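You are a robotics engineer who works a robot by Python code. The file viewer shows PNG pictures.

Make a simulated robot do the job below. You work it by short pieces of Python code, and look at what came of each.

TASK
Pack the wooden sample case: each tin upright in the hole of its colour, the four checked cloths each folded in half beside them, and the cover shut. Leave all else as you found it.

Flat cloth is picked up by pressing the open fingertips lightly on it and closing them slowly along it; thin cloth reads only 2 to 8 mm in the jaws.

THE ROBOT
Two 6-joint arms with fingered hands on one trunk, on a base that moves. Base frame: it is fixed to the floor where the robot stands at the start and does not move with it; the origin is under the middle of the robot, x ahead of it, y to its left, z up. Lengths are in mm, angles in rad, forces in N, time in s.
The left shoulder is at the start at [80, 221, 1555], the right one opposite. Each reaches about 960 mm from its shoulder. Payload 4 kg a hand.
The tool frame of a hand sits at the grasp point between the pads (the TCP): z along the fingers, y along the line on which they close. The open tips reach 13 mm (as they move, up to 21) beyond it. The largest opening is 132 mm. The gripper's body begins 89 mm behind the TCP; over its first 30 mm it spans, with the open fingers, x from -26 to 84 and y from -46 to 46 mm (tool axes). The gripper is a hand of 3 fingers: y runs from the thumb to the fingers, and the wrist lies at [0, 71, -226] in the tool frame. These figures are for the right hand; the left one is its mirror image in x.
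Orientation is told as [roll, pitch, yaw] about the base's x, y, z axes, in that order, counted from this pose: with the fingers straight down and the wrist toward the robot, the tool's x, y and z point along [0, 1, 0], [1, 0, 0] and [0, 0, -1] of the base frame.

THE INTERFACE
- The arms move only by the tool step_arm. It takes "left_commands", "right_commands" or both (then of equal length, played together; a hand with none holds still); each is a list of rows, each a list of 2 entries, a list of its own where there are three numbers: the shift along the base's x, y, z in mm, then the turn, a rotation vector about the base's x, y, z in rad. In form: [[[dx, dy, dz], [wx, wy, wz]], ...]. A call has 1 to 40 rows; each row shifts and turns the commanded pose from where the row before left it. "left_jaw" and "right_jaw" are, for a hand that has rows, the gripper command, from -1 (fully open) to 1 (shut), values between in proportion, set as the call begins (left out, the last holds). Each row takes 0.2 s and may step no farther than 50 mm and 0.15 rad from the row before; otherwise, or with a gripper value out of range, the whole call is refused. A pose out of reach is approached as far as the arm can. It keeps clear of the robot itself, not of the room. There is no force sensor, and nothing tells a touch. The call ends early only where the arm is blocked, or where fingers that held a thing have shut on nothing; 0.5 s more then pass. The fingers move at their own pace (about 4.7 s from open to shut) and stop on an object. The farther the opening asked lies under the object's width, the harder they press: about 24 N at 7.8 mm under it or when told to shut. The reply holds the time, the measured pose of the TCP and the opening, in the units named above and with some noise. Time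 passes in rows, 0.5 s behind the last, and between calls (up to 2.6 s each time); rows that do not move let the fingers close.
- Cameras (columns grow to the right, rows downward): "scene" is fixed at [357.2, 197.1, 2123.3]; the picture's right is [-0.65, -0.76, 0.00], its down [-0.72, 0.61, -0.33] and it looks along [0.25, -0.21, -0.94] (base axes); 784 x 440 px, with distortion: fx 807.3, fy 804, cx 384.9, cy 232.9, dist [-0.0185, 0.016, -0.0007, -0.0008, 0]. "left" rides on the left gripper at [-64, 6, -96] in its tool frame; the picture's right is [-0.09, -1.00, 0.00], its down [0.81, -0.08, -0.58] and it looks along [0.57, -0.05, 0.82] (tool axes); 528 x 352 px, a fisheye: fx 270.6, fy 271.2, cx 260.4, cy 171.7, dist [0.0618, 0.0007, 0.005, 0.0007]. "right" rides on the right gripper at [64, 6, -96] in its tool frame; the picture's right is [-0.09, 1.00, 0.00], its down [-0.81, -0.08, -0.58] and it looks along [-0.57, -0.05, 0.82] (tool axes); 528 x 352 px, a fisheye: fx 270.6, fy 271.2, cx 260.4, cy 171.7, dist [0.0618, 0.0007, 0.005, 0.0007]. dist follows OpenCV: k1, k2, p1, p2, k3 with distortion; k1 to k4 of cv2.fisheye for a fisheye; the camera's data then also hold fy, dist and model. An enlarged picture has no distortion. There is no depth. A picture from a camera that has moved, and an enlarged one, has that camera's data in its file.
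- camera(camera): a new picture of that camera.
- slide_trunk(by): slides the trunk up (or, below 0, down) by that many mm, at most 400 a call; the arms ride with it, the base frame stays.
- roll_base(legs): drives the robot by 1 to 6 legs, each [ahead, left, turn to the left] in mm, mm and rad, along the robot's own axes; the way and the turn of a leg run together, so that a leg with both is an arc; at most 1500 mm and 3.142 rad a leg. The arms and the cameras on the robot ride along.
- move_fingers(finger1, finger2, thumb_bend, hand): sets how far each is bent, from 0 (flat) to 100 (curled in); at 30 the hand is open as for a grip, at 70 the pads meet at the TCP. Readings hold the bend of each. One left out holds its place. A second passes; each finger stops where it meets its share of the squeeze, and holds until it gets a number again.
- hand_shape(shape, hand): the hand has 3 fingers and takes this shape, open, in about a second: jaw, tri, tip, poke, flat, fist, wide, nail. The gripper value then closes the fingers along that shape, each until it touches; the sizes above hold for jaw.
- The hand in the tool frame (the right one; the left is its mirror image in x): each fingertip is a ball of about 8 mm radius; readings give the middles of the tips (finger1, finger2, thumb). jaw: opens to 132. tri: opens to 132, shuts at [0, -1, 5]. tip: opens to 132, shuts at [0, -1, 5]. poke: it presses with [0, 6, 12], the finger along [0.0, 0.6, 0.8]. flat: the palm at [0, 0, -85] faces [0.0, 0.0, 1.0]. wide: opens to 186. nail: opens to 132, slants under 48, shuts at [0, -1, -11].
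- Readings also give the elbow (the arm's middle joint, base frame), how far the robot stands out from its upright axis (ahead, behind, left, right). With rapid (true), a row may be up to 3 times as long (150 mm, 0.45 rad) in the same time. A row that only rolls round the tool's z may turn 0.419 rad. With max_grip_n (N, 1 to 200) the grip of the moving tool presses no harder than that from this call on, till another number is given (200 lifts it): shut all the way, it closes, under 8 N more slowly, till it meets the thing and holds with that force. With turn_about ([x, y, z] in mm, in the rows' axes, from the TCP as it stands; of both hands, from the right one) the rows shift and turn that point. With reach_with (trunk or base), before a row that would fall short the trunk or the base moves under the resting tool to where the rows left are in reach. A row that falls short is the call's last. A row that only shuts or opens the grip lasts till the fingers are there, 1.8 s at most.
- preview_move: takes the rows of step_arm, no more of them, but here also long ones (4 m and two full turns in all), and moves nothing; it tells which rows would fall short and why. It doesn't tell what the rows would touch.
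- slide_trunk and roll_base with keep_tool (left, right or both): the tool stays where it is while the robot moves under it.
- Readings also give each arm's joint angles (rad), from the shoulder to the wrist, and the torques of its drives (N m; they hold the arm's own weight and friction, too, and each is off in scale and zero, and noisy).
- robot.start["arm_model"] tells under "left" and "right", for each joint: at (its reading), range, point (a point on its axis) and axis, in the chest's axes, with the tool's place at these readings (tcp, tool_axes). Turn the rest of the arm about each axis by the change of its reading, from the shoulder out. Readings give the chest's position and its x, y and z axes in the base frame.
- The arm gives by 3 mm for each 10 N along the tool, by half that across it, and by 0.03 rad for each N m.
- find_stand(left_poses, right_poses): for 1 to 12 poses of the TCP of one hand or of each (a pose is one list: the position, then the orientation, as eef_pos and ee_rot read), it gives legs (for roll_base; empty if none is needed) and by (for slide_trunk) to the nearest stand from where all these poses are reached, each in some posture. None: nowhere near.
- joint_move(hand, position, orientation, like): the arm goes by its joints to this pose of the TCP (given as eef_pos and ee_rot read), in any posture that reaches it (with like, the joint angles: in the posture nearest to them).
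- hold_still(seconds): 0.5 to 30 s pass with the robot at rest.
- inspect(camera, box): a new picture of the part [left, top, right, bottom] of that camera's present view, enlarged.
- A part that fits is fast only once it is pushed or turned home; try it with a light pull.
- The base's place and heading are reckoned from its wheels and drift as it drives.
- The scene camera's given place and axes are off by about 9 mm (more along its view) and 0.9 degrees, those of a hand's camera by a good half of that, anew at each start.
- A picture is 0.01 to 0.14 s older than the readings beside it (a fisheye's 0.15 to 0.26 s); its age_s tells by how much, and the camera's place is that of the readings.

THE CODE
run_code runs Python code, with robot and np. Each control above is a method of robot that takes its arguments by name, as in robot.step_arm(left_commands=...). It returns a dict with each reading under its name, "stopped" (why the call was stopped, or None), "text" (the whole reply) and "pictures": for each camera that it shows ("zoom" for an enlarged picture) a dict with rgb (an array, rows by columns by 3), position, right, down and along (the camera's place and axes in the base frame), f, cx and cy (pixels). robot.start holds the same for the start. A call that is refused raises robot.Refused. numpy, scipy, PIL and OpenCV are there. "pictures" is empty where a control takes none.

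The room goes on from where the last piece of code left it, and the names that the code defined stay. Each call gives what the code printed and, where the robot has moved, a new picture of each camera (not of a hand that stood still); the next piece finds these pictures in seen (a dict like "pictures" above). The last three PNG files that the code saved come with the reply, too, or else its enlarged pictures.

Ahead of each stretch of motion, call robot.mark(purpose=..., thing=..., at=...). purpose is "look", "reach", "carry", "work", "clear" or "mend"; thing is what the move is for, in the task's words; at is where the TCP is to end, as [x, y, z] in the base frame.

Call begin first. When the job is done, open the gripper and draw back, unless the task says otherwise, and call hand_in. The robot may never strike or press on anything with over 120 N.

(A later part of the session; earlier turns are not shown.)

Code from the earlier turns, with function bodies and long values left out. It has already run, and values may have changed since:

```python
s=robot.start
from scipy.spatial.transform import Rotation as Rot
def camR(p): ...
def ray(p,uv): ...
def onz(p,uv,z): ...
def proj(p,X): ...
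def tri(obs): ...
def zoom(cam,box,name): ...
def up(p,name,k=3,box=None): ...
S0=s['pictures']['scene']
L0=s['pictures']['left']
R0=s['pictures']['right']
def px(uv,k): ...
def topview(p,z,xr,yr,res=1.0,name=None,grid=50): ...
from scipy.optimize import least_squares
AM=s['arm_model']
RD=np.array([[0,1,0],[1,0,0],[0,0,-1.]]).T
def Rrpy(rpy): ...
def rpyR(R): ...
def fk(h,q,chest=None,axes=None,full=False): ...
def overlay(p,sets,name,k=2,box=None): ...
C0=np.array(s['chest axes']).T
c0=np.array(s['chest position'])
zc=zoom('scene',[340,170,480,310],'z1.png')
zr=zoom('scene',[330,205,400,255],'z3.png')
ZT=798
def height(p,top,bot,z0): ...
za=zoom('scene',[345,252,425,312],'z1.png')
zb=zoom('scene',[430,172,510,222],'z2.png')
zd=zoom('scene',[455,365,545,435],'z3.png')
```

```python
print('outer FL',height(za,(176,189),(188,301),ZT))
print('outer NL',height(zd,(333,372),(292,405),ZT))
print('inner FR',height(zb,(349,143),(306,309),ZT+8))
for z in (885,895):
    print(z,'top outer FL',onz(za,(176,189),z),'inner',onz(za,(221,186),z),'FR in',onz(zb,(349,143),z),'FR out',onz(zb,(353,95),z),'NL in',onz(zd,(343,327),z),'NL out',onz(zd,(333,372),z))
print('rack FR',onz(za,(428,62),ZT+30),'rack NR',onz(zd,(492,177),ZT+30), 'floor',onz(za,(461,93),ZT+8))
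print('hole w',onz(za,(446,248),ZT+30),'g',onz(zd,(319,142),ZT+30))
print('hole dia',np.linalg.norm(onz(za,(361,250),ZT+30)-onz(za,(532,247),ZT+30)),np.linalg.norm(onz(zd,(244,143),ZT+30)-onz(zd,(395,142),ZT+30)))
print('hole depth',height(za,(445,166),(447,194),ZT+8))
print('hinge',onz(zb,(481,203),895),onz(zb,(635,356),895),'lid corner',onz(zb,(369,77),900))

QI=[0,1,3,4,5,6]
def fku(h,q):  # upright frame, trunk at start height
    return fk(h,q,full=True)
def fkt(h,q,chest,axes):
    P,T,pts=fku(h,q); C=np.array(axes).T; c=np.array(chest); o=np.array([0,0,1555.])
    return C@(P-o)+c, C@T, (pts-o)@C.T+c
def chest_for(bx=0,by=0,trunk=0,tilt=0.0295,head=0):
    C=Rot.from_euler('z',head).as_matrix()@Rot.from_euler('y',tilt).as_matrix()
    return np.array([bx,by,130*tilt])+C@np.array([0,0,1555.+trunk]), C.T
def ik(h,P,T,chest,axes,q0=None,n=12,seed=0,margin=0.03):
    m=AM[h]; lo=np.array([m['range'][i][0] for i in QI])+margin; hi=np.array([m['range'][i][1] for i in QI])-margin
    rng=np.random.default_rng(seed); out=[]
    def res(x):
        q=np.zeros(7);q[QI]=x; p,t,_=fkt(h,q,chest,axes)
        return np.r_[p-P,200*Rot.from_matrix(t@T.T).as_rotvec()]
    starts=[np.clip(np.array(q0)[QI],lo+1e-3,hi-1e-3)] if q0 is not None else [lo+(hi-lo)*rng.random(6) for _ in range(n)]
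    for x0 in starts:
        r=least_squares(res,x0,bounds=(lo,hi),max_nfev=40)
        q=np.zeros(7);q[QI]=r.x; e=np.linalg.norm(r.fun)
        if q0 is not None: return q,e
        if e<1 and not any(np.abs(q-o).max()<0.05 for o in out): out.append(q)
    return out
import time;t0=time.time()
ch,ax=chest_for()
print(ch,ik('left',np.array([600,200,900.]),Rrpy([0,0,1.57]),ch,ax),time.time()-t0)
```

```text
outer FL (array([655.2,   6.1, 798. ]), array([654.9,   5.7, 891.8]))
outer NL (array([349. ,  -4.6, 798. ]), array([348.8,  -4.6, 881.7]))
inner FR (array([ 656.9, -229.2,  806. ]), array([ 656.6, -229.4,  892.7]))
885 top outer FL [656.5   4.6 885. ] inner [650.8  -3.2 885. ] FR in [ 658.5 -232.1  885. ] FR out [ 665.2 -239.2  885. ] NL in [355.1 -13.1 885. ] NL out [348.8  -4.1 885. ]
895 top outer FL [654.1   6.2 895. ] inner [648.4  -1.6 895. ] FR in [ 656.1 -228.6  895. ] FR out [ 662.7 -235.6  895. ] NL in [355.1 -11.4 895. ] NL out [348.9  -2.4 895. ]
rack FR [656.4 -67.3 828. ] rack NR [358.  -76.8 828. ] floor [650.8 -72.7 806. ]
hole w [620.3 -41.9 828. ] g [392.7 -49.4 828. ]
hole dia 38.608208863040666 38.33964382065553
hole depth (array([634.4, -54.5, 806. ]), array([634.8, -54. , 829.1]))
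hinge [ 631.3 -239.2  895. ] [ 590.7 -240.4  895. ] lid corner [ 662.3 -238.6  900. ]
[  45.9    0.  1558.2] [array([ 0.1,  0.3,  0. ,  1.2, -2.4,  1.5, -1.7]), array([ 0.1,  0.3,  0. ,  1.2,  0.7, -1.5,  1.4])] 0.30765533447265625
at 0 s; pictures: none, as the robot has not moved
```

```python
def toolcam(h,p):
    q=dict(p); sg=1 if h=='right' else -1
    return q
def in_tool(p,P,T):
    q=dict(p); q['position']=T.T@(np.array(p['position'])-P)
    for k in ('right','down','along'): q[k]=T.T@np.array(p[k])
    return q
Rt=in_tool(R0,np.array(s['right_eef_pos']),Rrpy(s['right_ee_rot'])); Lt=in_tool(L0,np.array(s['left_eef_pos']),Rrpy(s['left_ee_rot']))
print(Rt['position'],Rt['along'].round(3).tolist())
def onx(p,uv,x):
    d=ray(p,uv);o=np.array(p['position']);return o+d*(x-o[0])/d[0]
for n,uv,x in [('th mid hub',(235,722),10),('th dist hub',(307,565),9),('th tip',(320,525),0),('f mid hub',(1297,597),22),('f dist hub',(1253,432),21),('f tip',(1203,400),12)]:
    print(n,onx(Rt,px(uv,3),x))
print(proj(Rt,np.array(s['right_fingertips']))*3+1, proj(Lt,np.array(s['left_fingertips']))*3+1)
z1=zoom('scene',[530,100,650,220],'z1.png')
```

```text
[ 65.5   7.  -96.3] [-0.573, -0.053, 0.818]
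th mid hub [ 10.  -57.3 -47.6]
th dist hub [  9.  -63.  -18.5]
th tip [  0.  -77.4   5.1]
f mid hub [ 22.   45.8 -51.3]
f dist hub [ 21.   56.1 -23.2]
f tip [12.  62.8  1.2]
[[1261.1  384.4]
 [1228.4  514.6]
 [ 330.1  527.2]] [[ 292.9  377.3]
 [ 330.   506.1]
 [1236.9  522.8]]
at 0 s; pictures: z1.png
```

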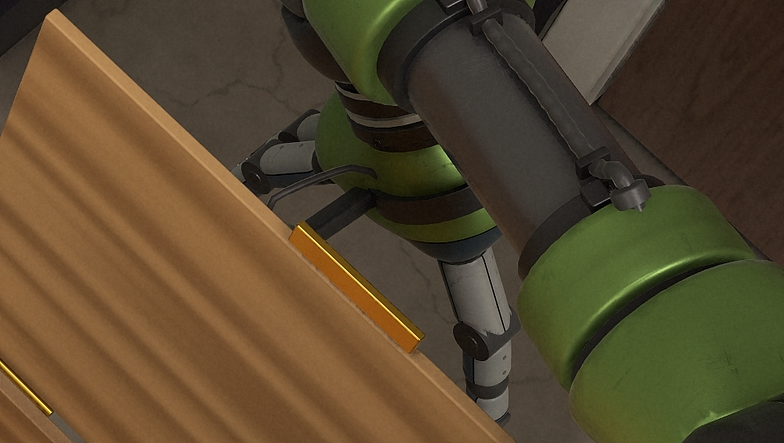

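```python
for a,b in [((757,427),(455,831)),((852,410),(476,866)),((668,485),(413,823)),((520,480),(371,770)),((727,853),None),((800,845),None),((1427,440),None),((1432,408),None),((848,352),None),((748,367),None),((48,382),None),((75,412),None)]:
    print(onz(L0,px(a,3),ZT), onz(S0,px(b,2),ZT) if b else '')
def Rg(yaw,phi=0,psi=0):
    # yaw about base z; phi about the tool's y (closing line); psi about tool x
    return Rot.from_euler('z',np.radians(yaw)).as_matrix()@RD@Rot.from_euler('y',np.radians(phi)).as_matrix()@Rot.from_euler('x',np.radians(psi)).as_matrix()
def aik(h,P,T,chest,axes):
    # quick starts for the numeric solver: both wrist branches
    C=np.array(axes).T; o=np.array([0,0,1555.]); Pu=C.T@(np.array(P)-chest)+o; Tu=C.T@T
    W=Pu+Tu@np.array([0,71,-226.]); sh=np.array([80,221 if h=='left' else -221,1555.]); d=W-sh
    D=np.linalg.norm(d); az=np.degrees(np.arctan2(d[1],d[0]))
    return D,az
def sols(h,P,T,ch,ax): return ik(h,np.array(P,float),T,ch,ax,n=8)
np.set_printoptions(precision=2,suppress=True,linewidth=160)
for trunk in (-200,-300):
  ch,ax=chest_for(0,0,trunk)
  for yaw in (150,165,170,175,180):
    print(trunk,yaw,'L yellow',aik('left',[750,240,810],Rg(yaw),ch,ax),sols('left',[750,240,810],Rg(yaw),ch,ax))
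```

```text
[610.2 295.9 798. ] [632.9 296.8 798. ]
[580.  288.1 798. ] [599.8 300.5 798. ]
[638.6 319.4 798. ] [659.9 318.9 798. ]
[689.  319.2 798. ] [716.7 319.8 798. ]
[608.2 547.6 798. ] 
[570.3 540.4 798. ] 
[326.4 280.8 798. ] 
[333.1 265.9 798. ] 
[584.  267.9 798. ] 
[614.6 274.8 798. ] 
[869.3 281.8 798. ] 
[861.1 294.2 798. ] 
-200 150 L yellow (np.float64(654.6607732400558), np.float64(5.388679553707506)) [array([ 0.09,  0.58,  0.  ,  1.07, -2.7 ,  1.07, -0.72]), array([ 0.09,  0.58,  0.  ,  1.07,  0.44, -1.07,  2.42])]
-200 165 L yellow (np.float64(647.2958858814833), np.float64(3.7471926386643126)) [array([ 0.07,  0.55,  0.  ,  1.12,  0.25, -0.98,  2.75])]
-200 170 L yellow (np.float64(645.8117474225376), np.float64(3.1496426273602496)) [array([ 0.06,  0.54,  0.  ,  1.13,  0.18, -0.97,  2.86])]
-200 175 L yellow (np.float64(644.8415854229333), np.float64(2.536762927609644)) []
-200 180 L yellow (np.float64(644.3951155831628), np.float64(1.914993466303504)) []
-300 150 L yellow (np.float64(614.805288824539), np.float64(5.388679553707506)) [array([ 0.09,  0.61,  0.  ,  1.31, -2.74,  1.31, -0.6 ]), array([ 0.09,  0.61,  0.  ,  1.31,  0.4 , -1.31,  2.54])]
-300 165 L yellow (np.float64(606.9225130187092), np.float64(3.7471926386643126)) [array([ 0.07,  0.59,  0.  ,  1.35,  0.22, -1.24,  2.82])]
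-300 170 L yellow (np.float64(605.3328650807549), np.float64(3.1496426273602496)) [array([ 0.06,  0.58,  0.  ,  1.36,  0.16, -1.23,  2.91])]
-300 175 L yellow (np.float64(604.293774110912), np.float64(2.536762927609644)) []
-300 180 L yellow (np.float64(603.8160036932677), np.float64(1.914993466303504)) []
at 0 s; pictures: none, as the robot has not moved
```

```python
from scipy.spatial.transform import Slerp
ST=dict(s); LOG=[]; FT=[]
def upd(r):
    for k,v in r.items():
        if k not in('pictures','text','stopped'): ST[k]=v
    for h in('left','right'):
        if h+'_fingertips' in r: FT.append((h,r[h+'_finger_gap'],r[h+'_fingertips'],r[h+'_bend']))
    return r
def pose(h): return np.array(ST[h+'_eef_pos'],float),Rrpy(ST[h+'_ee_rot'])
def jaw(mm): return float(np.clip(1-2*mm/132.,-1,1))
def densify(way,rnd=40):
    # way: list of (P,R); gives a fine path with rounded corners, u = waypoint index
    Ps=np.array([w[0] for w in way],float); Rs=Rot.from_matrix([w[1] for w in way]); n=len(way)
    u=np.linspace(0,n-1,200*(n-1)+1)
    P=np.array([np.interp(u,np.arange(n),Ps[:,i]) for i in range(3)]).T
    for k in range(1,n-1):
        l0=np.linalg.norm(Ps[k]-Ps[k-1]);l1=np.linalg.norm(Ps[k+1]-Ps[k])
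        if min(l0,l1)<1e-3: continue
        a=min(.45,rnd/l0);b=min(.45,rnd/l1); m=(u>k-a)&(u<k+b)
        t=np.where(u[m]<k,.5*(u[m]-k+a)/a,.5+.5*(u[m]-k)/b)[:,None]
        A=Ps[k]+(Ps[k-1]-Ps[k])*a;B=Ps[k]+(Ps[k+1]-Ps[k])*b
        P[m]=(1-t)**2*A+2*t*(1-t)*Ps[k]+t**2*B
    return u,P,Slerp(np.arange(n),Rs)(u)
def plan(ways,v=40,w=0.13,rnd=40,ease=True):
    # ways: {hand:[(P,R),...]} with equal numbers of waypoints, the first is the start
    D={h:densify(x,rnd) for h,x in ways.items()}
    cost=0
    for h,(u,P,R) in D.items():
        c=np.maximum(np.linalg.norm(np.diff(P,axis=0),axis=1)/v,(R[1:]*R[:-1].inv()).magnitude()/w); cost=np.maximum(cost,c)
    cum=np.r_[0,np.cumsum(cost+1e-9)]; tot=cum[-1]
    n=max(1,int(np.ceil(tot+(1.0 if ease and tot>1 else 0))))
    wt=np.ones(n)
    if ease and n>2: wt[0]=wt[-1]=.5
    sk=np.r_[0,np.cumsum(wt)]/wt.sum()*tot
    out={}
    for h,(u,P,R) in D.items():
        uk=np.clip(np.interp(sk,cum,u),0,u[-1])
        out[h]=(np.array([np.interp(uk,u,P[:,i]) for i in range(3)]).T,Slerp(u,R)(uk))
    return out
def rows(PR):
    P,R=PR; return [[list(map(float,P[i+1]-P[i])),list(map(float,(R[i+1]*R[i].inv()).as_rotvec()))] for i in range(len(P)-1)]
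def show(r=None):
    for h in('left','right'):
        print(h,np.round(ST[h+'_eef_pos'],1).tolist(),np.round(ST[h+'_ee_rot'],3).tolist(),'gap',ST[h+'_finger_gap'],'q',np.round(ST[h+'_joint angles'],2).tolist(),'tq',np.round(ST[h+'_joint torques'],1).tolist())
    print('chest',ST['chest position'],'lean',ST['chest axes'][2][:2],'base',ST['robot x, y, heading'],'t',ST['t'])
    if r is not None and r.get('stopped'): print('STOPPED',r['stopped'])
def preview(**kw):
    pl=plan({h:[pose(h)]+list(w) for h,w in kw.items()})
    return robot.preview_move(**{h+'_commands':rows(p)[:40] for h,p in pl.items()})['text']
def go(left=None,right=None,lj=None,rj=None,v=40,w=0.13,rnd=40,quiet=False,start=None,**kw):
    ways={h:[(start or {}).get(h) or pose(h)]+[(np.array(p,float),R) for p,R in x] for h,x in(('left',left),('right',right)) if x}
    pl=plan(ways,v,w,rnd); R={h:rows(p) for h,p in pl.items()}; n=len(next(iter(R.values())))
    for i in range(0,n,40):
        a={h+'_commands':x[i:i+40] for h,x in R.items()}
        if lj is not None:a['left_jaw']=jaw(lj)
        if rj is not None:a['right_jaw']=jaw(rj)
        r=upd(robot.step_arm(**a,**kw))
        if r['stopped']: break
    if not quiet:
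        show(r)
        for h,x in ways.items():
            P,T=pose(h); print(' err',h,(P-x[-1][0]).round(1),Rot.from_matrix(T@x[-1][1].T).as_rotvec().round(3).tolist(),'rows',n)
    return r
def snap(*cams):
    out=[]
    for c in cams:
        r=robot.camera(camera=c); p=r['pictures'][c]
        if c!='scene': p['P'],p['T']=pose(c)
        p['cam']=c; p['base']=list(ST['robot x, y, heading']); LOG.append(p); out.append(p); print('pic',len(LOG)-1,c)
    return out[0] if len(out)==1 else out
for c,p in (('scene',S0),('left',L0),('right',R0)):
    p['cam']=c; p['base']=list(ST['robot x, y, heading'])
    if c!='scene': p['P'],p['T']=pose(c)
    LOG.append(p)
print(preview(right=[([535,-420,960],Rg(-20)),([540,-430,1060],Rg(-75))]))
print(preview(right=[([535,-420,960],Rg(-20)),([540,-430,1060],Rg(-75)),([560,-400,1200],Rg(-120))]))
```

```text
right hand would fall short: row 2, 3, 4, 5, 6, 7, 8, 9, 10, 11, 12 (row 2: joint 5 at its end (1 is at the shoulder); short by 16.0 mm and 0.07 rad; no clear posture reaches the last pose from here; it does with the base 0.0 mm ahead and -300.0 to the left; it does with the tool turned by [-0.262, -0.454, 0.0] rad about the base axes; with reach_with the robot looks for a place from which the rows are in reach)
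right fingertips at the last pose, as now bent (base frame): [[569.0, -497.0, 1058.0], [545.0, -503.0, 1058.0], [518.0, -356.0, 1056.0]]
right hand would fall short: row 2, 3, 4, 5, 6, 7, 8, 9, 10, 11, 12, 13, 14, 15, 16, 17, 18 (row 2: joint 5 at its end (1 is at the shoulder); short by 16.0 mm and 0.07 rad; no clear posture reaches the last pose from here; it does with the base -71.0 mm ahead and 71.0 to the left; it does with the tool turned by [0.227, -0.122, 0.0] rad about the base axes; with reach_with the robot looks for a place from which the rows are in reach)
right fingertips at the last pose, as now bent (base frame): [[531.0, -469.0, 1197.0], [510.0, -457.0, 1197.0], [595.0, -334.0, 1196.0]]
at 0 s; pictures: scene
```

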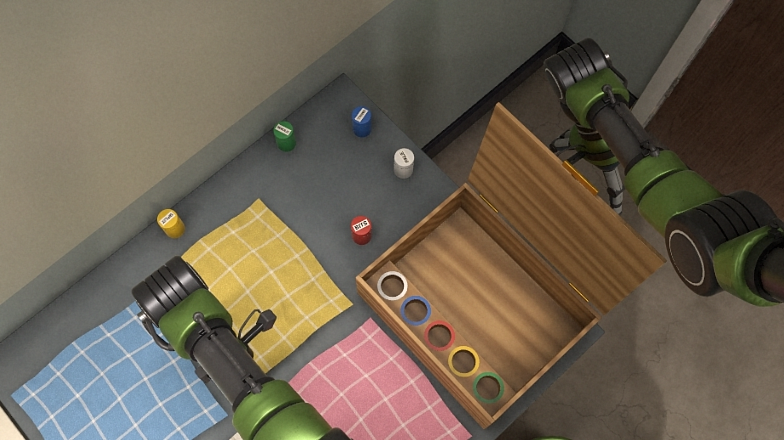

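```python
def rod(a,t):
    K=np.array([[0,-a[2],a[1]],[a[2],0,-a[0]],[-a[1],a[0],0]]); return np.eye(3)+np.sin(t)*K+(1-np.cos(t))*K@K
MM={}
for h in('left','right'):
    m=AM[h]; o=np.array([0,0,1555.])
    A=[C0@np.array(m['axis'][i])/np.linalg.norm(m['axis'][i]) for i in QI]; Pp=[C0@np.array(m['point'][i])+c0-o for i in QI]
    U,_,V=np.linalg.svd(C0@np.array(m['tool_axes']).T)
    MM[h]=dict(A=A,P=Pp,at=np.array(m['at'])[QI],tcp=C0@np.array(m['tcp'])+c0-o,T=U@V,lo=np.array(m['range'])[QI,0],hi=np.array(m['range'])[QI,1])
def ffk(h,x):
    m=MM[h];R=np.eye(3);t=np.zeros(3);ps=[];As=[]
    for i in range(6):
        ps.append(R@m['P'][i]+t);As.append(R@m['A'][i]);Ri=rod(m['A'][i],x[i]-m['at'][i]);t=R@(m['P'][i]-Ri@m['P'][i])+t;R=R@Ri
    return R@m['tcp']+t,R@m['T'],np.array(ps),np.array(As)
def rv(R):
    v=np.array([R[2,1]-R[1,2],R[0,2]-R[2,0],R[1,0]-R[0,1]])/2; sn=np.linalg.norm(v); return v*(np.arctan2(sn,(np.trace(R)-1)/2)/sn) if sn>1e-9 else v
def fik(h,P,T,x,ch,ax,it=30):
    C=np.array(ax).T; Pu=C.T@(P-ch);Tu=C.T@T; x=np.array(x,float)
    for _ in range(it):
        p,t,ps,As=ffk(h,x); e=np.r_[Pu-p,200*rv(Tu@t.T)]
        if np.linalg.norm(e)<.1: break
        J=np.vstack([np.cross(As,p-ps).T,200*As.T]); dx=np.linalg.solve(J.T@J+30*np.eye(6),J.T@e)
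        x=x+dx*min(1,.3/np.abs(dx).max()); x[2]=max(x[2],.03)
    return x,np.linalg.norm(e),ps@C.T+ch
# world boxes (centre, half sizes, axes)
def mkworld():
    global BOX
    Rc=Rot.from_euler('z',CASE['ang']).as_matrix(); c=np.array([*CASE['c'],0.]); hx,hy=CASE['hx'],CASE['hy']; H=CASE['H']
    B={}
    def add(n,cc,hh,R=np.eye(3)): B[n]=(c+Rc@np.array(cc,float),np.array(hh,float),Rc@R)
    add('wallN',[-hx-3.5,0,ZT+H/2],[3.5,hy+7,H/2]);add('wallF',[hx+3.5,0,ZT+H/2],[3.5,hy+7,H/2])
    add('wallL',[0,hy+3.5,ZT+H/2],[hx+7,3.5,H/2]);add('wallR',[0,-hy-3.5,ZT+H/2],[hx+7,3.5,H/2])
    Rl=Rot.from_euler('x',CASE['lean']).as_matrix()
    add('lid',np.array([0,-hy-11,ZT+H+3])+Rl@np.array([0,-4,120]),[hx+7,4,120],Rl)
    B['table']=(np.array([650,400,ZT-20.]),np.array([345,655,20.]),np.eye(3))
    BOX=B
CASE=dict(c=(485,-121),ang=0.0,hx=149,hy=113,H=90,lean=np.radians(8)); mkworld()
def bdist(X,b):
    d=np.abs((X-b[0])@b[2])-b[1]; return np.linalg.norm(np.maximum(d,0),axis=1)+np.minimum(d.max(1),0)
def spheres(h,P,T,ps,gap=40):
    sg=1 if h=='right' else -1; S=[]
    for t in np.linspace(.3,1,5): S.append((*(ps[1]+(ps[2]-ps[1])*t),60 if t<1 else 75))
    for t in np.linspace(.25,1,7): S.append((*(ps[2]+(ps[4]-ps[2])*t),52 if t<.4 or t==1 else 42))
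    L=[(0,45,-190,42),(0,20,-160,42),(0,15,-120,32),(0,-15,-120,32),(sg*66,6,-100,19),(sg*40,6,-120,14)]
    g=gap/2+8
    for t in np.linspace(0,1,6):
        y=g+(38-g)*min(1,t*1.6)+(0 if gap>70 else 3*np.sin(np.pi*t)); z=8-93*t; r=8+2.5*t
        L+=[(12,y,z,r),(-12,y,z,r),(0,-y,z,r)]
    L=np.array(L,float); S=np.vstack([np.array(S),np.c_[P+L[:,:3]@T.T,L[:,3]]]); return S
def chest_now(dtr=0,dy=0,dx=0):
    ax=np.array(ST['chest axes']); return np.array(ST['chest position'])+np.array([dx,dy,0])+ax[2]*dtr,ax
def check(ways,ch=None,x0=None,gap=40,verb=True,skip=()):
    ch=ch or chest_now(); pl=plan(ways); res={}; SS={}
    for h,(P,R) in pl.items():
        x=np.array(ST[h+'_joint angles'])[QI] if x0 is None or h not in x0 else x0[h]; m=MM[h]
        mj=(9,0,0);me=0;mc={};SS[h]=[];mstep=0
        for i in range(len(P)):
            T=R[i].as_matrix(); xp=x; x,e,ps=fik(h,P[i],T,x,*ch); me=max(me,e)
            if i: mstep=max(mstep,np.abs(x-xp).max())
            mg=np.minimum(x-m['lo'],m['hi']-x)
            if i and mg.min()<mj[0]: mj=(round(float(mg.min()),2),int(mg.argmin())+1,i)
            S=spheres(h,P[i],T,ps,gap); SS[h].append(S)
            for n,b in BOX.items():
                if n in skip: continue
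                d=bdist(S[:,:3],b)-S[:,3]
                if n not in mc or d.min()<mc[n][0]: mc[n]=(round(float(d.min())),int(d.argmin()),i)
        res[h]=x
        if verb: print(h,'n',len(P)-1,'ikerr %.1f'%me,'margin(j,row)',mj,'step %.2f'%mstep,'end',x.round(2).tolist(),{k:v for k,v in mc.items() if v[0]<40})
    if len(SS)==2 and verb:
        d=[(np.linalg.norm(a[:,None,:3]-b[None,:,:3],axis=2)-a[:,None,3]-b[None,:,3]).min() for a,b in zip(SS['left'],SS['right'])]
        print('arm-arm %.0f at row %d'%(min(d),np.argmin(d)))
    return res
def allik(h,P,T,ch):
    out=[]
    for q5,q6,q7 in [(0,-1,0),(0,-1,2),(0,-1,-2),(1,-1,1),(-1,-1,-1),(2,1,0),(-2,1,0),(2,1,2),(-2,1,-2)]:
        x,e,ps=fik(h,np.array(P,float),T,[0,.5,1,q5,q6,q7],*ch,it=60); x[3:]=(x[3:]+np.pi)%(2*np.pi)-np.pi
        m=MM[h]
        if e<1 and np.all(x>m['lo']) and np.all(x<m['hi']) and not any(np.abs(x-o).max()<.05 for o in out): out.append(x)
    return out
check({'right':[pose('right'),([580,-410,990],Rg(-15,0,-25)),([640,-400,1100],Rg(-60,25,-20)),([720,-350,1190],Rg(-90,35,0))]},gap=100)
check({'right':[pose('right'),([580,-410,990],Rg(-15,0,25)),([640,-400,1100],Rg(-60,-25,20)),([720,-350,1190],Rg(-90,-35,0))]},gap=100)
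print(Rg(-90,35)[:,2],Rg(0,0,25)[:,2])
```

```text
right n 17 ikerr 0.1 margin(j,row) (-0.09, 5, 2) step 0.18 end [0.4, 0.46, 1.68, 0.9, -1.76, 1.29] {'lid': (24, 6, 1)}
right n 15 ikerr 47.6 margin(j,row) (-0.44, 5, 8) step 0.30 end [0.27, 1.15, 0.45, 0.62, -2.2, 1.7] {'lid': (24, 6, 0)}
[ 0.57  0.   -0.82] [-0.42  0.   -0.91]
at 0 s; pictures: none, as the robot has not moved
```

```python
W=[([560,-400,915],Rg(-8,0,-15)),([610,-430,1010],Rg(-55,18,-20))]
check({'right':[pose('right')]+W},gap=110); print(preview(right=W)[:300])
```

```text
right n 11 ikerr 0.0 margin(j,row) (-0.05, 5, 1) step 0.15 end [0.51, 0.3, 1.49, 0.47, -1.93, 0.52] {'lid': (19, 6, 3)}
every row is in reach
right fingertips at the last pose, as now bent (base frame): [[652.0, -484.0, 1036.0], [634.0, -497.0, 1028.0], [576.0, -367.0, 982.0]]
at 0 s; pictures: scene
```

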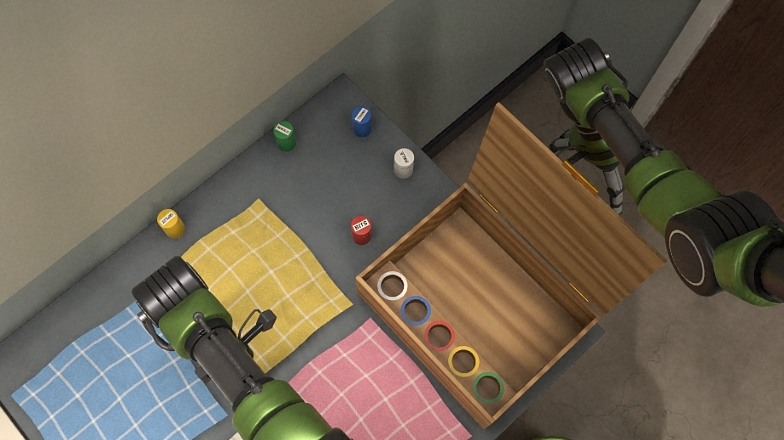

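```python
W=[([590,-425,915],Rg(-8,0,-15)),([680,-460,1010],Rg(-55,18,-20))]
check({'right':[pose('right')]+W},gap=110)
robot.mark(purpose='reach',thing='tins (up over the open cover)',at=[680,-460,1010])
r=go(right=W,rj=70)
p=snap('right'); up(p,'r.png',2)
```

```text
right n 11 ikerr 0.0 margin(j,row) (-0.03, 5, 1) step 0.11 end [0.5, 0.53, 1.15, 0.45, -1.82, 0.48] {'lid': (24, 6, 0)}
left [617.4, 232.9, 930.5] [-0.002, 0.084, -0.002] gap 132.0 q [0.02, 0.72, 0.0, 0.57, -0.02, -2.04, -0.03] tq [0.9, 20.9, -1.5, 4.1, 0.3, -0.6, -0.2]
right [678.4, -459.2, 1010.5] [0.326, -0.339, -1.073] gap 69.0 q [0.49, 0.52, 0.0, 1.17, 0.44, -1.82, 0.49] tq [-2.0, 19.5, 1.0, 7.7, -0.0, 0.5, 0.1]
chest [45.9, -2.5, 1558.3] lean [0.0295, -0.0016] base [4.4, -0.8, -0.0] t 2.9
 err right [-1.6  0.8  0.5] [-0.01, 0.002, -0.003] rows 11
pic 3 right
at 3 s; pictures: scene, right, r.png
```

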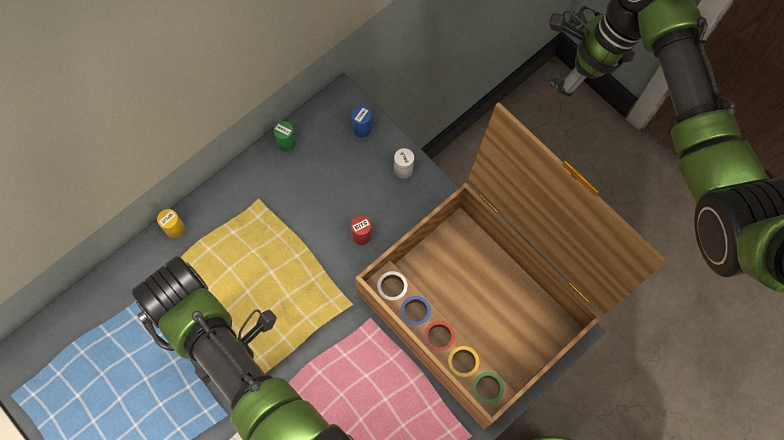

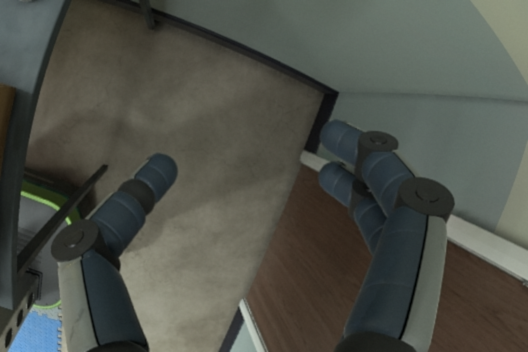

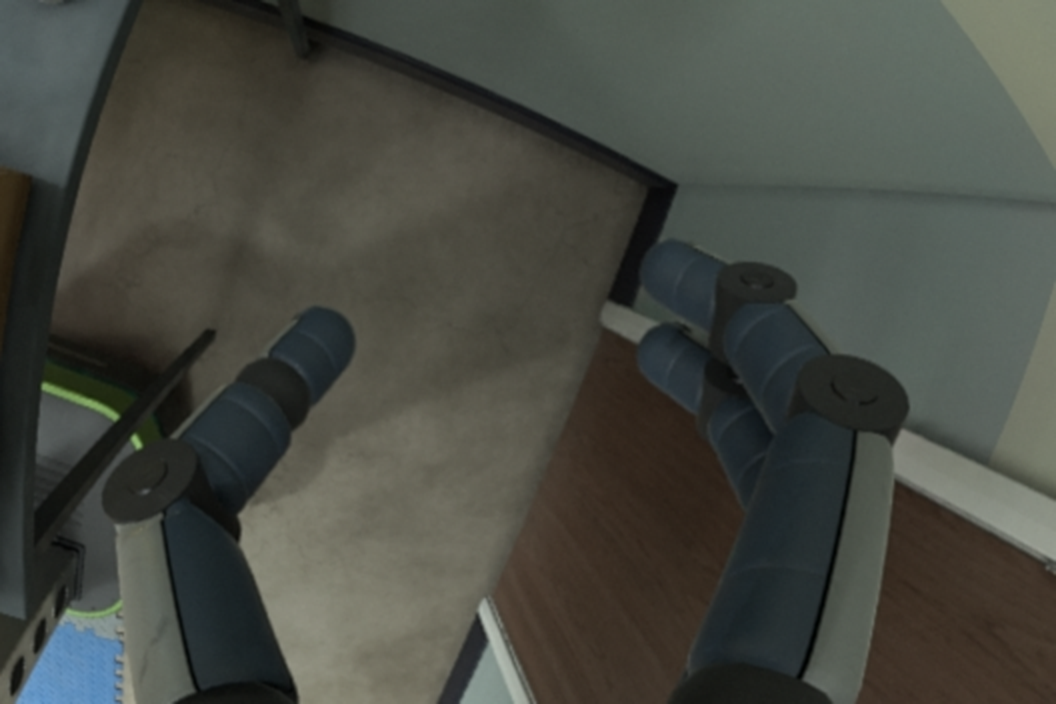

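```python
p=LOG[3]
print('front leg foot',onz(p,px((210,334),2),0),'rear leg foot',onz(p,px((303,55),2),0),'room corner',onz(p,px((648,185),2),0))
for z in (150,200,250,300): print(z,'rim',onz(p,px((45,385),2),z),onz(p,px((110,412),2),z),onz(p,px((140,443),2),z),onz(p,px((110,608),2),z))
print('table corner',onz(p,px((5,612),2),ZT),onz(p,px((60,190),2),ZT),onz(p,px((125,5),2),ZT))
pt=in_tool(p,p['P'],p['T'])
for n,uv,x in [('th mid hub',(150,480),10),('th dist hub',(265,378),9),('th tip',(324,338),0),('f mid hub',(854,385),22),('f dist hub',(757,281),21),('f tip',(673,273),12)]:
    print(n,onx(pt,px(uv,2),x))
print(ST['right_fingertips'],ST['right_bend'],proj(pt,np.array(ST['right_fingertips']))*2+.5, ST['stands out'])
z=zoom('right',[0,130,150,352],'z1.png'); z=zoom('scene',[530,0,650,110],'z2.png')
```

```text
front leg foot [ 353.59 -225.36    0.  ] rear leg foot [ 937.82 -211.02    0.  ] room corner [  997.98 -1007.95     0.  ]
150 rim [199.96  39.   150.  ] [192.82 -99.8  150.  ] [ 151.14 -168.62  150.  ] [-273.67 -149.56  150.  ]
200 rim [225.29  15.51 200.  ] [ 218.53 -116.13  200.  ] [ 179.   -181.39  200.  ] [-223.86 -163.31  200.  ]
250 rim [250.63  -7.99 250.  ] [ 244.23 -132.45  250.  ] [ 206.87 -194.16  250.  ] [-174.05 -177.07  250.  ]
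300 rim [275.97 -31.49 300.  ] [ 269.94 -148.77  300.  ] [ 234.73 -206.93  300.  ] [-124.23 -190.82  300.  ]
table corner [ 332.85 -243.69  798.  ] [ 644.1  -248.27  798.  ] [ 754.12 -246.87  798.  ]
th mid hub [ 10.   -60.91 -47.12]
th dist hub [  9.   -49.64 -20.09]
th tip [  0.   -48.21   6.26]
f mid hub [ 22.    43.36 -48.58]
f dist hub [ 21.    40.72 -19.33]
f tip [12.  31.5  1.7]
[[11.7, 41.6, 5.3], [-12.4, 41.7, 4.7], [-0.1, -43.2, 4.4]] [49.0, 49.0, 49.0] [[714.16 263.53]
 [705.08 355.4 ]
 [341.34 341.14]] [760.0, 290.0, 290.0, 550.0]
at 3 s; pictures: z1.png, z2.png
```

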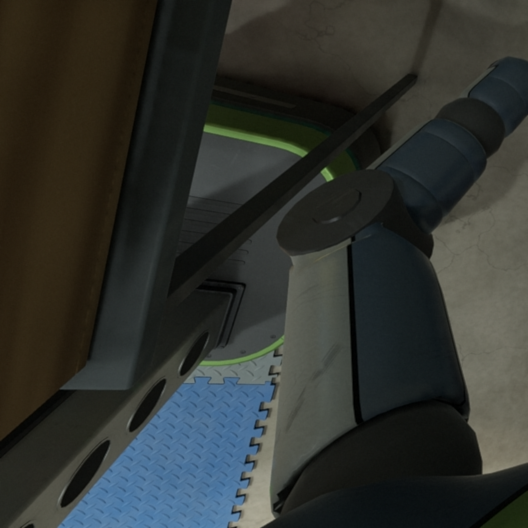

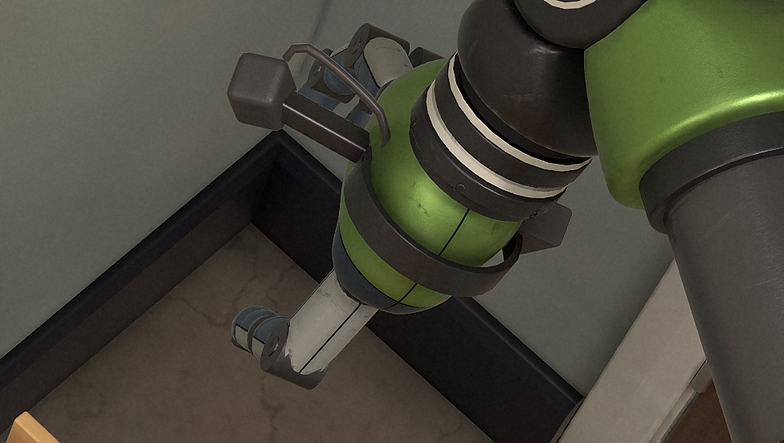

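```python
print('column foot',[onz(robot.inspect(camera='right',box=[0,130,150,352])['pictures']['zoom'],(245,285),z) for z in (150,220)])
tasks={
 'R green':('right',(932,-76,843),[-45,-90,-135,135,90]),
 'R blue':('right',(867,-198,843),[0,-90,-150,150]),
 'L yellow':('left',(927,174,843),[90,135,-135,-90]),
 'R hole w':('right',(599,-43,851),[-135,-45,45,135,-160]),
 'R hole b':('right',(543,-45,851),[0,-160,160,180]),
 'R hole g':('right',(372,-51,851),[-45,45,-135,135,0]),
 'L hole r':('left',(486,-47,851),[0,180,150]),
 'L hole y':('left',(430,-49,851),[0,180,150]),
 'L yel far':('left',(845,150,808),[90]),'R yel near':('right',(645,150,808),[-90]),
 'L pink far':('left',(560,142,808),[90]),'R pink near':('right',(360,142,808),[-90]),
 'L blue':('left',(735,520,808),[180,0]),'R blue c':('right',(735,320,808),[180,0]),
 'L white':('left',(452,510,808),[180,0]),'R white c':('right',(452,310,808),[180,0]),
 'L case':('left',(585,-115,825),[90,-90]),'R case':('right',(385,-115,825),[90,-90]),
 'L case hi':('left',(585,-190,930),[90,-90]),'R case hi':('right',(385,-190,930),[90,-90]),
}
for dx in (100,150):
  print('dx',dx)
  for n,(h,P,ys) in tasks.items():
    o=[]
    for y in ys:
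        ok=[]
        for tr in (0,-100,-200,-300):
            ch=chest_now(tr,150,dx); so=[x for x in allik(h,P,Rg(y),ch) if x[4]<0]
            if so and so[0][2]>.25: ok.append(tr)
        o.append(f'{y}:{ok}')
    print('  ',n,' '.join(o))
```

```text
column foot [array([-128.23,  -82.98,  150.  ]), array([ -69.01, -107.05,  220.  ])]
dx 100
   R green -45:[] -90:[] -135:[-300] 135:[-300] 90:[]
   R blue 0:[] -90:[-300] -150:[-100, -200, -300] 150:[-100, -200, -300]
   L yellow 90:[] 135:[-300] -135:[] -90:[]
   R hole w -135:[0, -100, -200, -300] -45:[0] 45:[0] 135:[0, -100, -200, -300] -160:[0, -100, -200, -300]
   R hole b 0:[] -160:[0, -100, -200, -300] 160:[0, -100, -200, -300] 180:[0]
   R hole g -45:[0] 45:[0] -135:[0, -100, -200] 135:[0, -100, -200] 0:[]
   L hole r 0:[0, -100] 180:[0, -100, -200, -300] 150:[0, -100, -200, -300]
   L hole y 0:[0, -100] 180:[0, -100, -200, -300] 150:[0, -100, -200, -300]
   L yel far 90:[-200, -300]
   R yel near -90:[0, -100, -200, -300]
   L pink far 90:[0, -100, -200, -300]
   R pink near -90:[0, -100, -200, -300]
   L blue 180:[0, -100, -200, -300] 0:[]
   R blue c 180:[-200, -300] 0:[]
   L white 180:[0, -100, -200, -300] 0:[0]
   R white c 180:[0, -100, -200, -300] 0:[0, -100]
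   L case 90:[-100, -200, -300] -90:[]
   R case 90:[0, -100, -200] -90:[0, -100]
   L case hi 90:[-100, -200, -300] -90:[]
   R case hi 90:[0, -100] -90:[]
dx 150
   R green -45:[] -90:[-300] -135:[-200, -300] 135:[-200, -300] 90:[-300]
   R blue 0:[] -90:[-200, -300] -150:[-100, -200, -300] 150:[-100, -200, -300]
   L yellow 90:[-300] 135:[-200, -300] -135:[-200, -300] -90:[]
   R hole w -135:[0, -100, -200, -300] -45:[0] 45:[0] 135:[0, -100, -200, -300] -160:[0, -100, -200, -300]
   R hole b 0:[] -160:[0, -100, -200] 160:[0, -100, -200, -300] 180:[0, -100]
   R hole g -45:[0] 45:[0] -135:[0, -100, -200] 135:[0, -100, -200] 0:[0]
   L hole r 0:[0, -100] 180:[0, -100, -200, -300] 150:[0, -100, -200, -300]
   L hole y 0:[0, -100] 180:[0, -100, -200, -300] 150:[0, -100, -200, -300]
   L yel far 90:[-200, -300]
   R yel near -90:[0, -100, -200, -300]
   L pink far 90:[0, -100, -200, -300]
   R pink near -90:[0, -100, -200, -300]
   L blue 180:[0, -100, -200, -300] 0:[-100]
   R blue c 180:[-100, -200, -300] 0:[]
   L white 180:[0, -100, -200, -300] 0:[0]
   R white c 180:[0, -100, -200, -300] 0:[0, -100]
   L case 90:[-100, -200, -300] -90:[]
   R case 90:[0, -100, -200] -90:[0, -100]
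   L case hi 90:[0, -100, -200, -300] -90:[]
   R case hi 90:[0, -100] -90:[]
at 3 s; pictures: 029_zoom.png, 030_zoom.png
```

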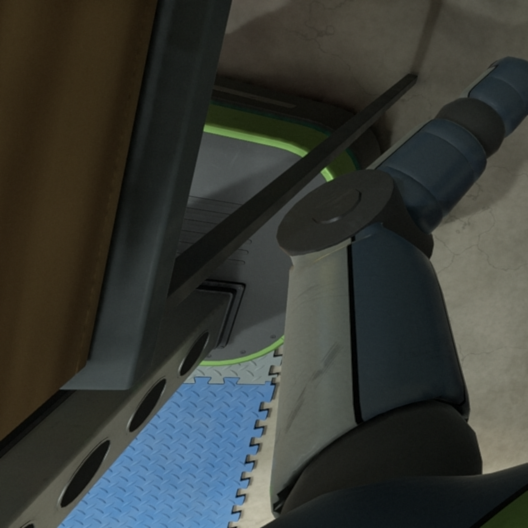

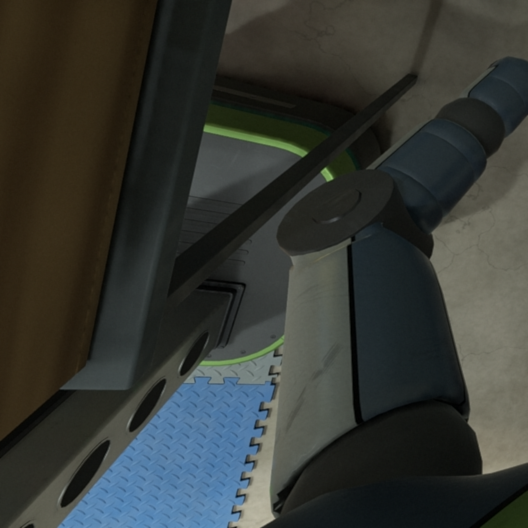

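```python
x=np.array(ST['right_joint angles'])[QI]; P,T=pose('right'); x,e,ps=fik('right',P,T,x,*chest_now())
S=spheres('right',P,T,ps,70)
for d in [(0,0),(20,45),(40,90),(65,105),(90,120),(115,135),(140,150)]:
    print(d,{n:(round(float((bdist(S[:,:3]+[*d,0],b)-S[:,3]).min())),int((bdist(S[:,:3]+[*d,0],b)-S[:,3]).argmin())) for n,b in BOX.items() if n in('lid','wallF')})
robot.mark(purpose='reach',thing='tins (stand in between the table legs)',at=[818,-309,1010])
r=upd(robot.roll_base(legs=[[40,90,0],[100,60,0]])); show(r); print(r['text'][:200])
a=snap('scene','left','right')
```

```text
(0, 0) {'wallF': (203, 20), 'lid': (49, 4)}
(20, 45) {'wallF': (168, 20), 'lid': (40, 4)}
(40, 90) {'wallF': (143, 20), 'lid': (28, 15)}
(65, 105) {'wallF': (146, 20), 'lid': (29, 15)}
(90, 120) {'wallF': (155, 20), 'lid': (42, 15)}
(115, 135) {'wallF': (169, 20), 'lid': (62, 13)}
(140, 150) {'wallF': (185, 20), 'lid': (67, 6)}
left [764.0, 384.2, 942.5] [-0.003, 0.026, -0.002] gap 132.0 q [0.01, 0.72, 0.0, 0.61, -0.01, -2.03, -0.02] tq [1.6, 18.8, -1.4, 4.1, 0.3, -0.7, -0.2]
right [822.9, -307.8, 1009.6] [0.323, -0.34, -1.072] gap 69.2 q [0.49, 0.58, 0.0, 1.04, 0.44, -1.78, 0.47] tq [-1.8, 20.6, 0.5, 7.9, 0.1, 0.3, 0.0]
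chest [170.9, 157.6, 1556.9] lean [0.0191, 0.0045] base [141.3, 150.7, 0.001] t 5.9
t: 5.9
left_eef_pos: [764.0, 384.2, 942.5]
left_ee_rot: [-0.003, 0.026, -0.002]
left_finger_gap: 132.0
left_shape: jaw
left_bend: [30.0, 30.0, 30.0]
left_fingertips: [[-11.7, 74.8, 5.5], [12.0, 73.8, 
pic 4 scene
pic 5 left
pic 6 right
at 6 s; pictures: scene, right, left
```

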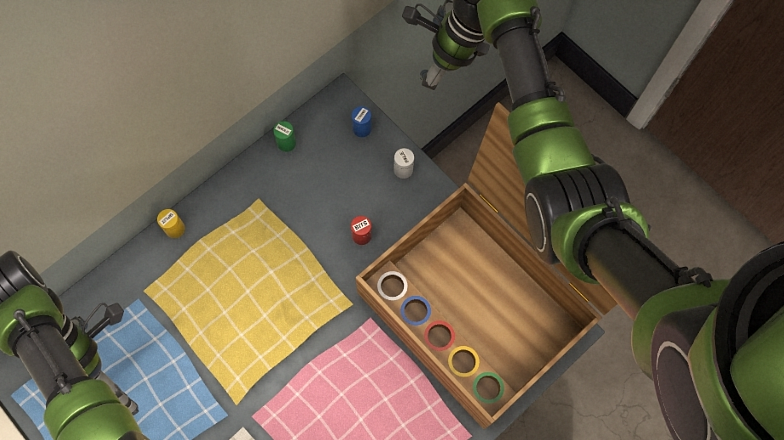

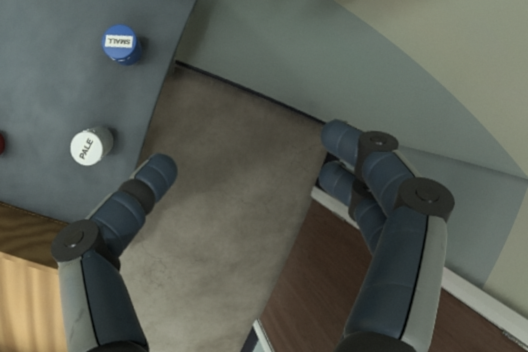

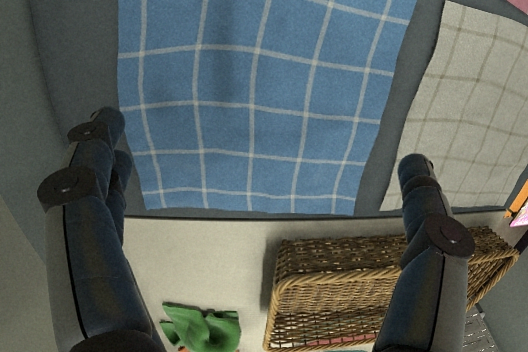

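```python
show()
p=LOG[6]
print('white top',onz(p,(87,148),853),'blue top',onz(p,(120,41),853))
WR=[([790,-215,1000],Rg(-105,12,-8)),([735,-120,975],Rg(-140,3,-2))]
WL=[([745,385,965],Rg(40,0,-14)),([715,370,985],Rg(90))]
check({'right':[pose('right')]+WR,'left':[pose('left')]+WL},gap=100)
print(preview(right=WR,left=WL)[:400])
```

```text
left [764.0, 384.2, 942.5] [-0.003, 0.026, -0.002] gap 132.0 q [0.01, 0.72, 0.0, 0.61, -0.01, -2.03, -0.02] tq [1.6, 18.8, -1.4, 4.1, 0.3, -0.7, -0.2]
right [822.9, -307.8, 1009.6] [0.323, -0.34, -1.072] gap 69.2 q [0.49, 0.58, 0.0, 1.04, 0.44, -1.78, 0.47] tq [-1.8, 20.6, 0.5, 7.9, 0.1, 0.3, 0.0]
chest [170.9, 157.6, 1556.9] lean [0.0191, 0.0045] base [141.3, 150.7, 0.001] t 5.9
white top [ 767.18 -198.24  853.  ] blue top [ 870.88 -194.4   853.  ]
right n 15 ikerr 0.0 margin(j,row) (0.24, 5, 1) step 0.15 end [0.2, 0.17, 1.57, 0.5, -1.26, 2.19] {}
left n 15 ikerr 0.0 margin(j,row) (-0.08, 5, 3) step 0.13 end [0.13, 0.26, 1.48, 0.71, -1.77, 1.56] {}
arm-arm 330 at row 15
left hand would fall short: row 3 (row 3: joint 5 at its end (1 is at the shoulder); short by 3.0 mm and 0.052 rad; another posture of the arm reaches the last pose; with reach_with the robot looks for a place from which the rows are in reach)
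left fingertips at the last pose, as now bent (base frame): [[722.0, 444.0, 984.0], [698.0, 444.0, 984.0], [710.0, 295.0, 982.0]]
right fingertips at the la
at 6 s; pictures: scene
```

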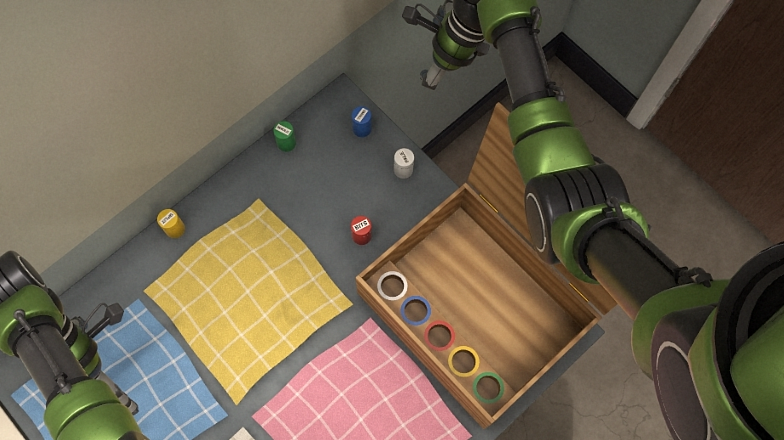

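```python
WR=[([790,-215,1000],Rg(-105,12,-8)),([735,-120,975],Rg(-140,3,-2))]
WL=[([760,385,965],Rg(35,0,-22)),([715,370,985],Rg(90))]
check({'right':[pose('right')]+WR,'left':[pose('left')]+WL},gap=100)
robot.mark(purpose='reach',thing='red tin',at=[715,-64,843])
go(right=WR[:1],left=WL[:1],lj=44,rj=62); snap('left','right','scene')
go(right=WR[1:],left=WL[1:]); snap('left','right','scene')
up(LOG[8],'r1.png',2); up(LOG[11],'r2.png',2); up(LOG[10],'l2.png',2)
```

```text
right n 16 ikerr 0.0 margin(j,row) (0.24, 5, 1) step 0.15 end [0.2, 0.17, 1.57, 0.5, -1.26, 2.19] {}
left n 16 ikerr 0.0 margin(j,row) (-0.06, 5, 2) step 0.15 end [0.13, 0.26, 1.48, 0.71, -1.77, 1.56] {}
arm-arm 330 at row 16
left [753.8, 384.7, 967.7] [0.0, -0.403, 0.614] gap 42.9 q [-0.02, 0.3, 0.0, 1.39, 0.18, -1.91, 0.67] tq [1.6, 14.8, -1.3, 5.2, 0.4, -0.1, -0.1]
right [786.9, -214.5, 1001.1] [0.211, -0.141, -1.859] gap 61.4 q [0.35, 0.38, 0.0, 1.34, 0.58, -1.56, 1.46] tq [-2.1, 17.6, 1.2, 7.6, 0.0, 0.4, 0.1]
chest [168.1, 158.8, 1556.9] lean [0.0173, 0.0055] base [141.1, 150.4, 0.001] t 8.9
 err left [-6.2 -0.3  2.7] [0.011, -0.016, 0.003] rows 8
 err right [-3.1  0.5  1.1] [-0.004, 0.002, 0.003] rows 8
pic 7 left
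pic 8 right
pic 9 scene
left [715.3, 370.7, 985.6] [0.002, -0.002, 1.569] gap 42.9 q [0.13, 0.26, 0.0, 1.47, 0.7, -1.77, 1.56] tq [1.0, 15.8, -1.8, 5.6, 0.9, 0.0, -0.1]
right [734.9, -120.0, 974.5] [0.059, -0.037, -2.445] gap 61.4 q [0.2, 0.17, 0.0, 1.56, 0.5, -1.26, 2.18] tq [-3.2, 14.4, 0.3, 7.0, -0.0, 0.7, 0.1]
chest [167.7, 159.7, 1556.8] lean [0.0169, 0.006] base [141.3, 150.5, 0.001] t 11.3
 err left [0.3 0.7 0.6] [0.002, 0.002, -0.002] rows 9
 err right [-0.1  0.  -0.5] [-0.006, -0.003, 0.001] rows 9
pic 10 left
pic 11 right
pic 12 scene
at 11 s; pictures: scene, right, left, r1.png, r2.png, l2.png
```

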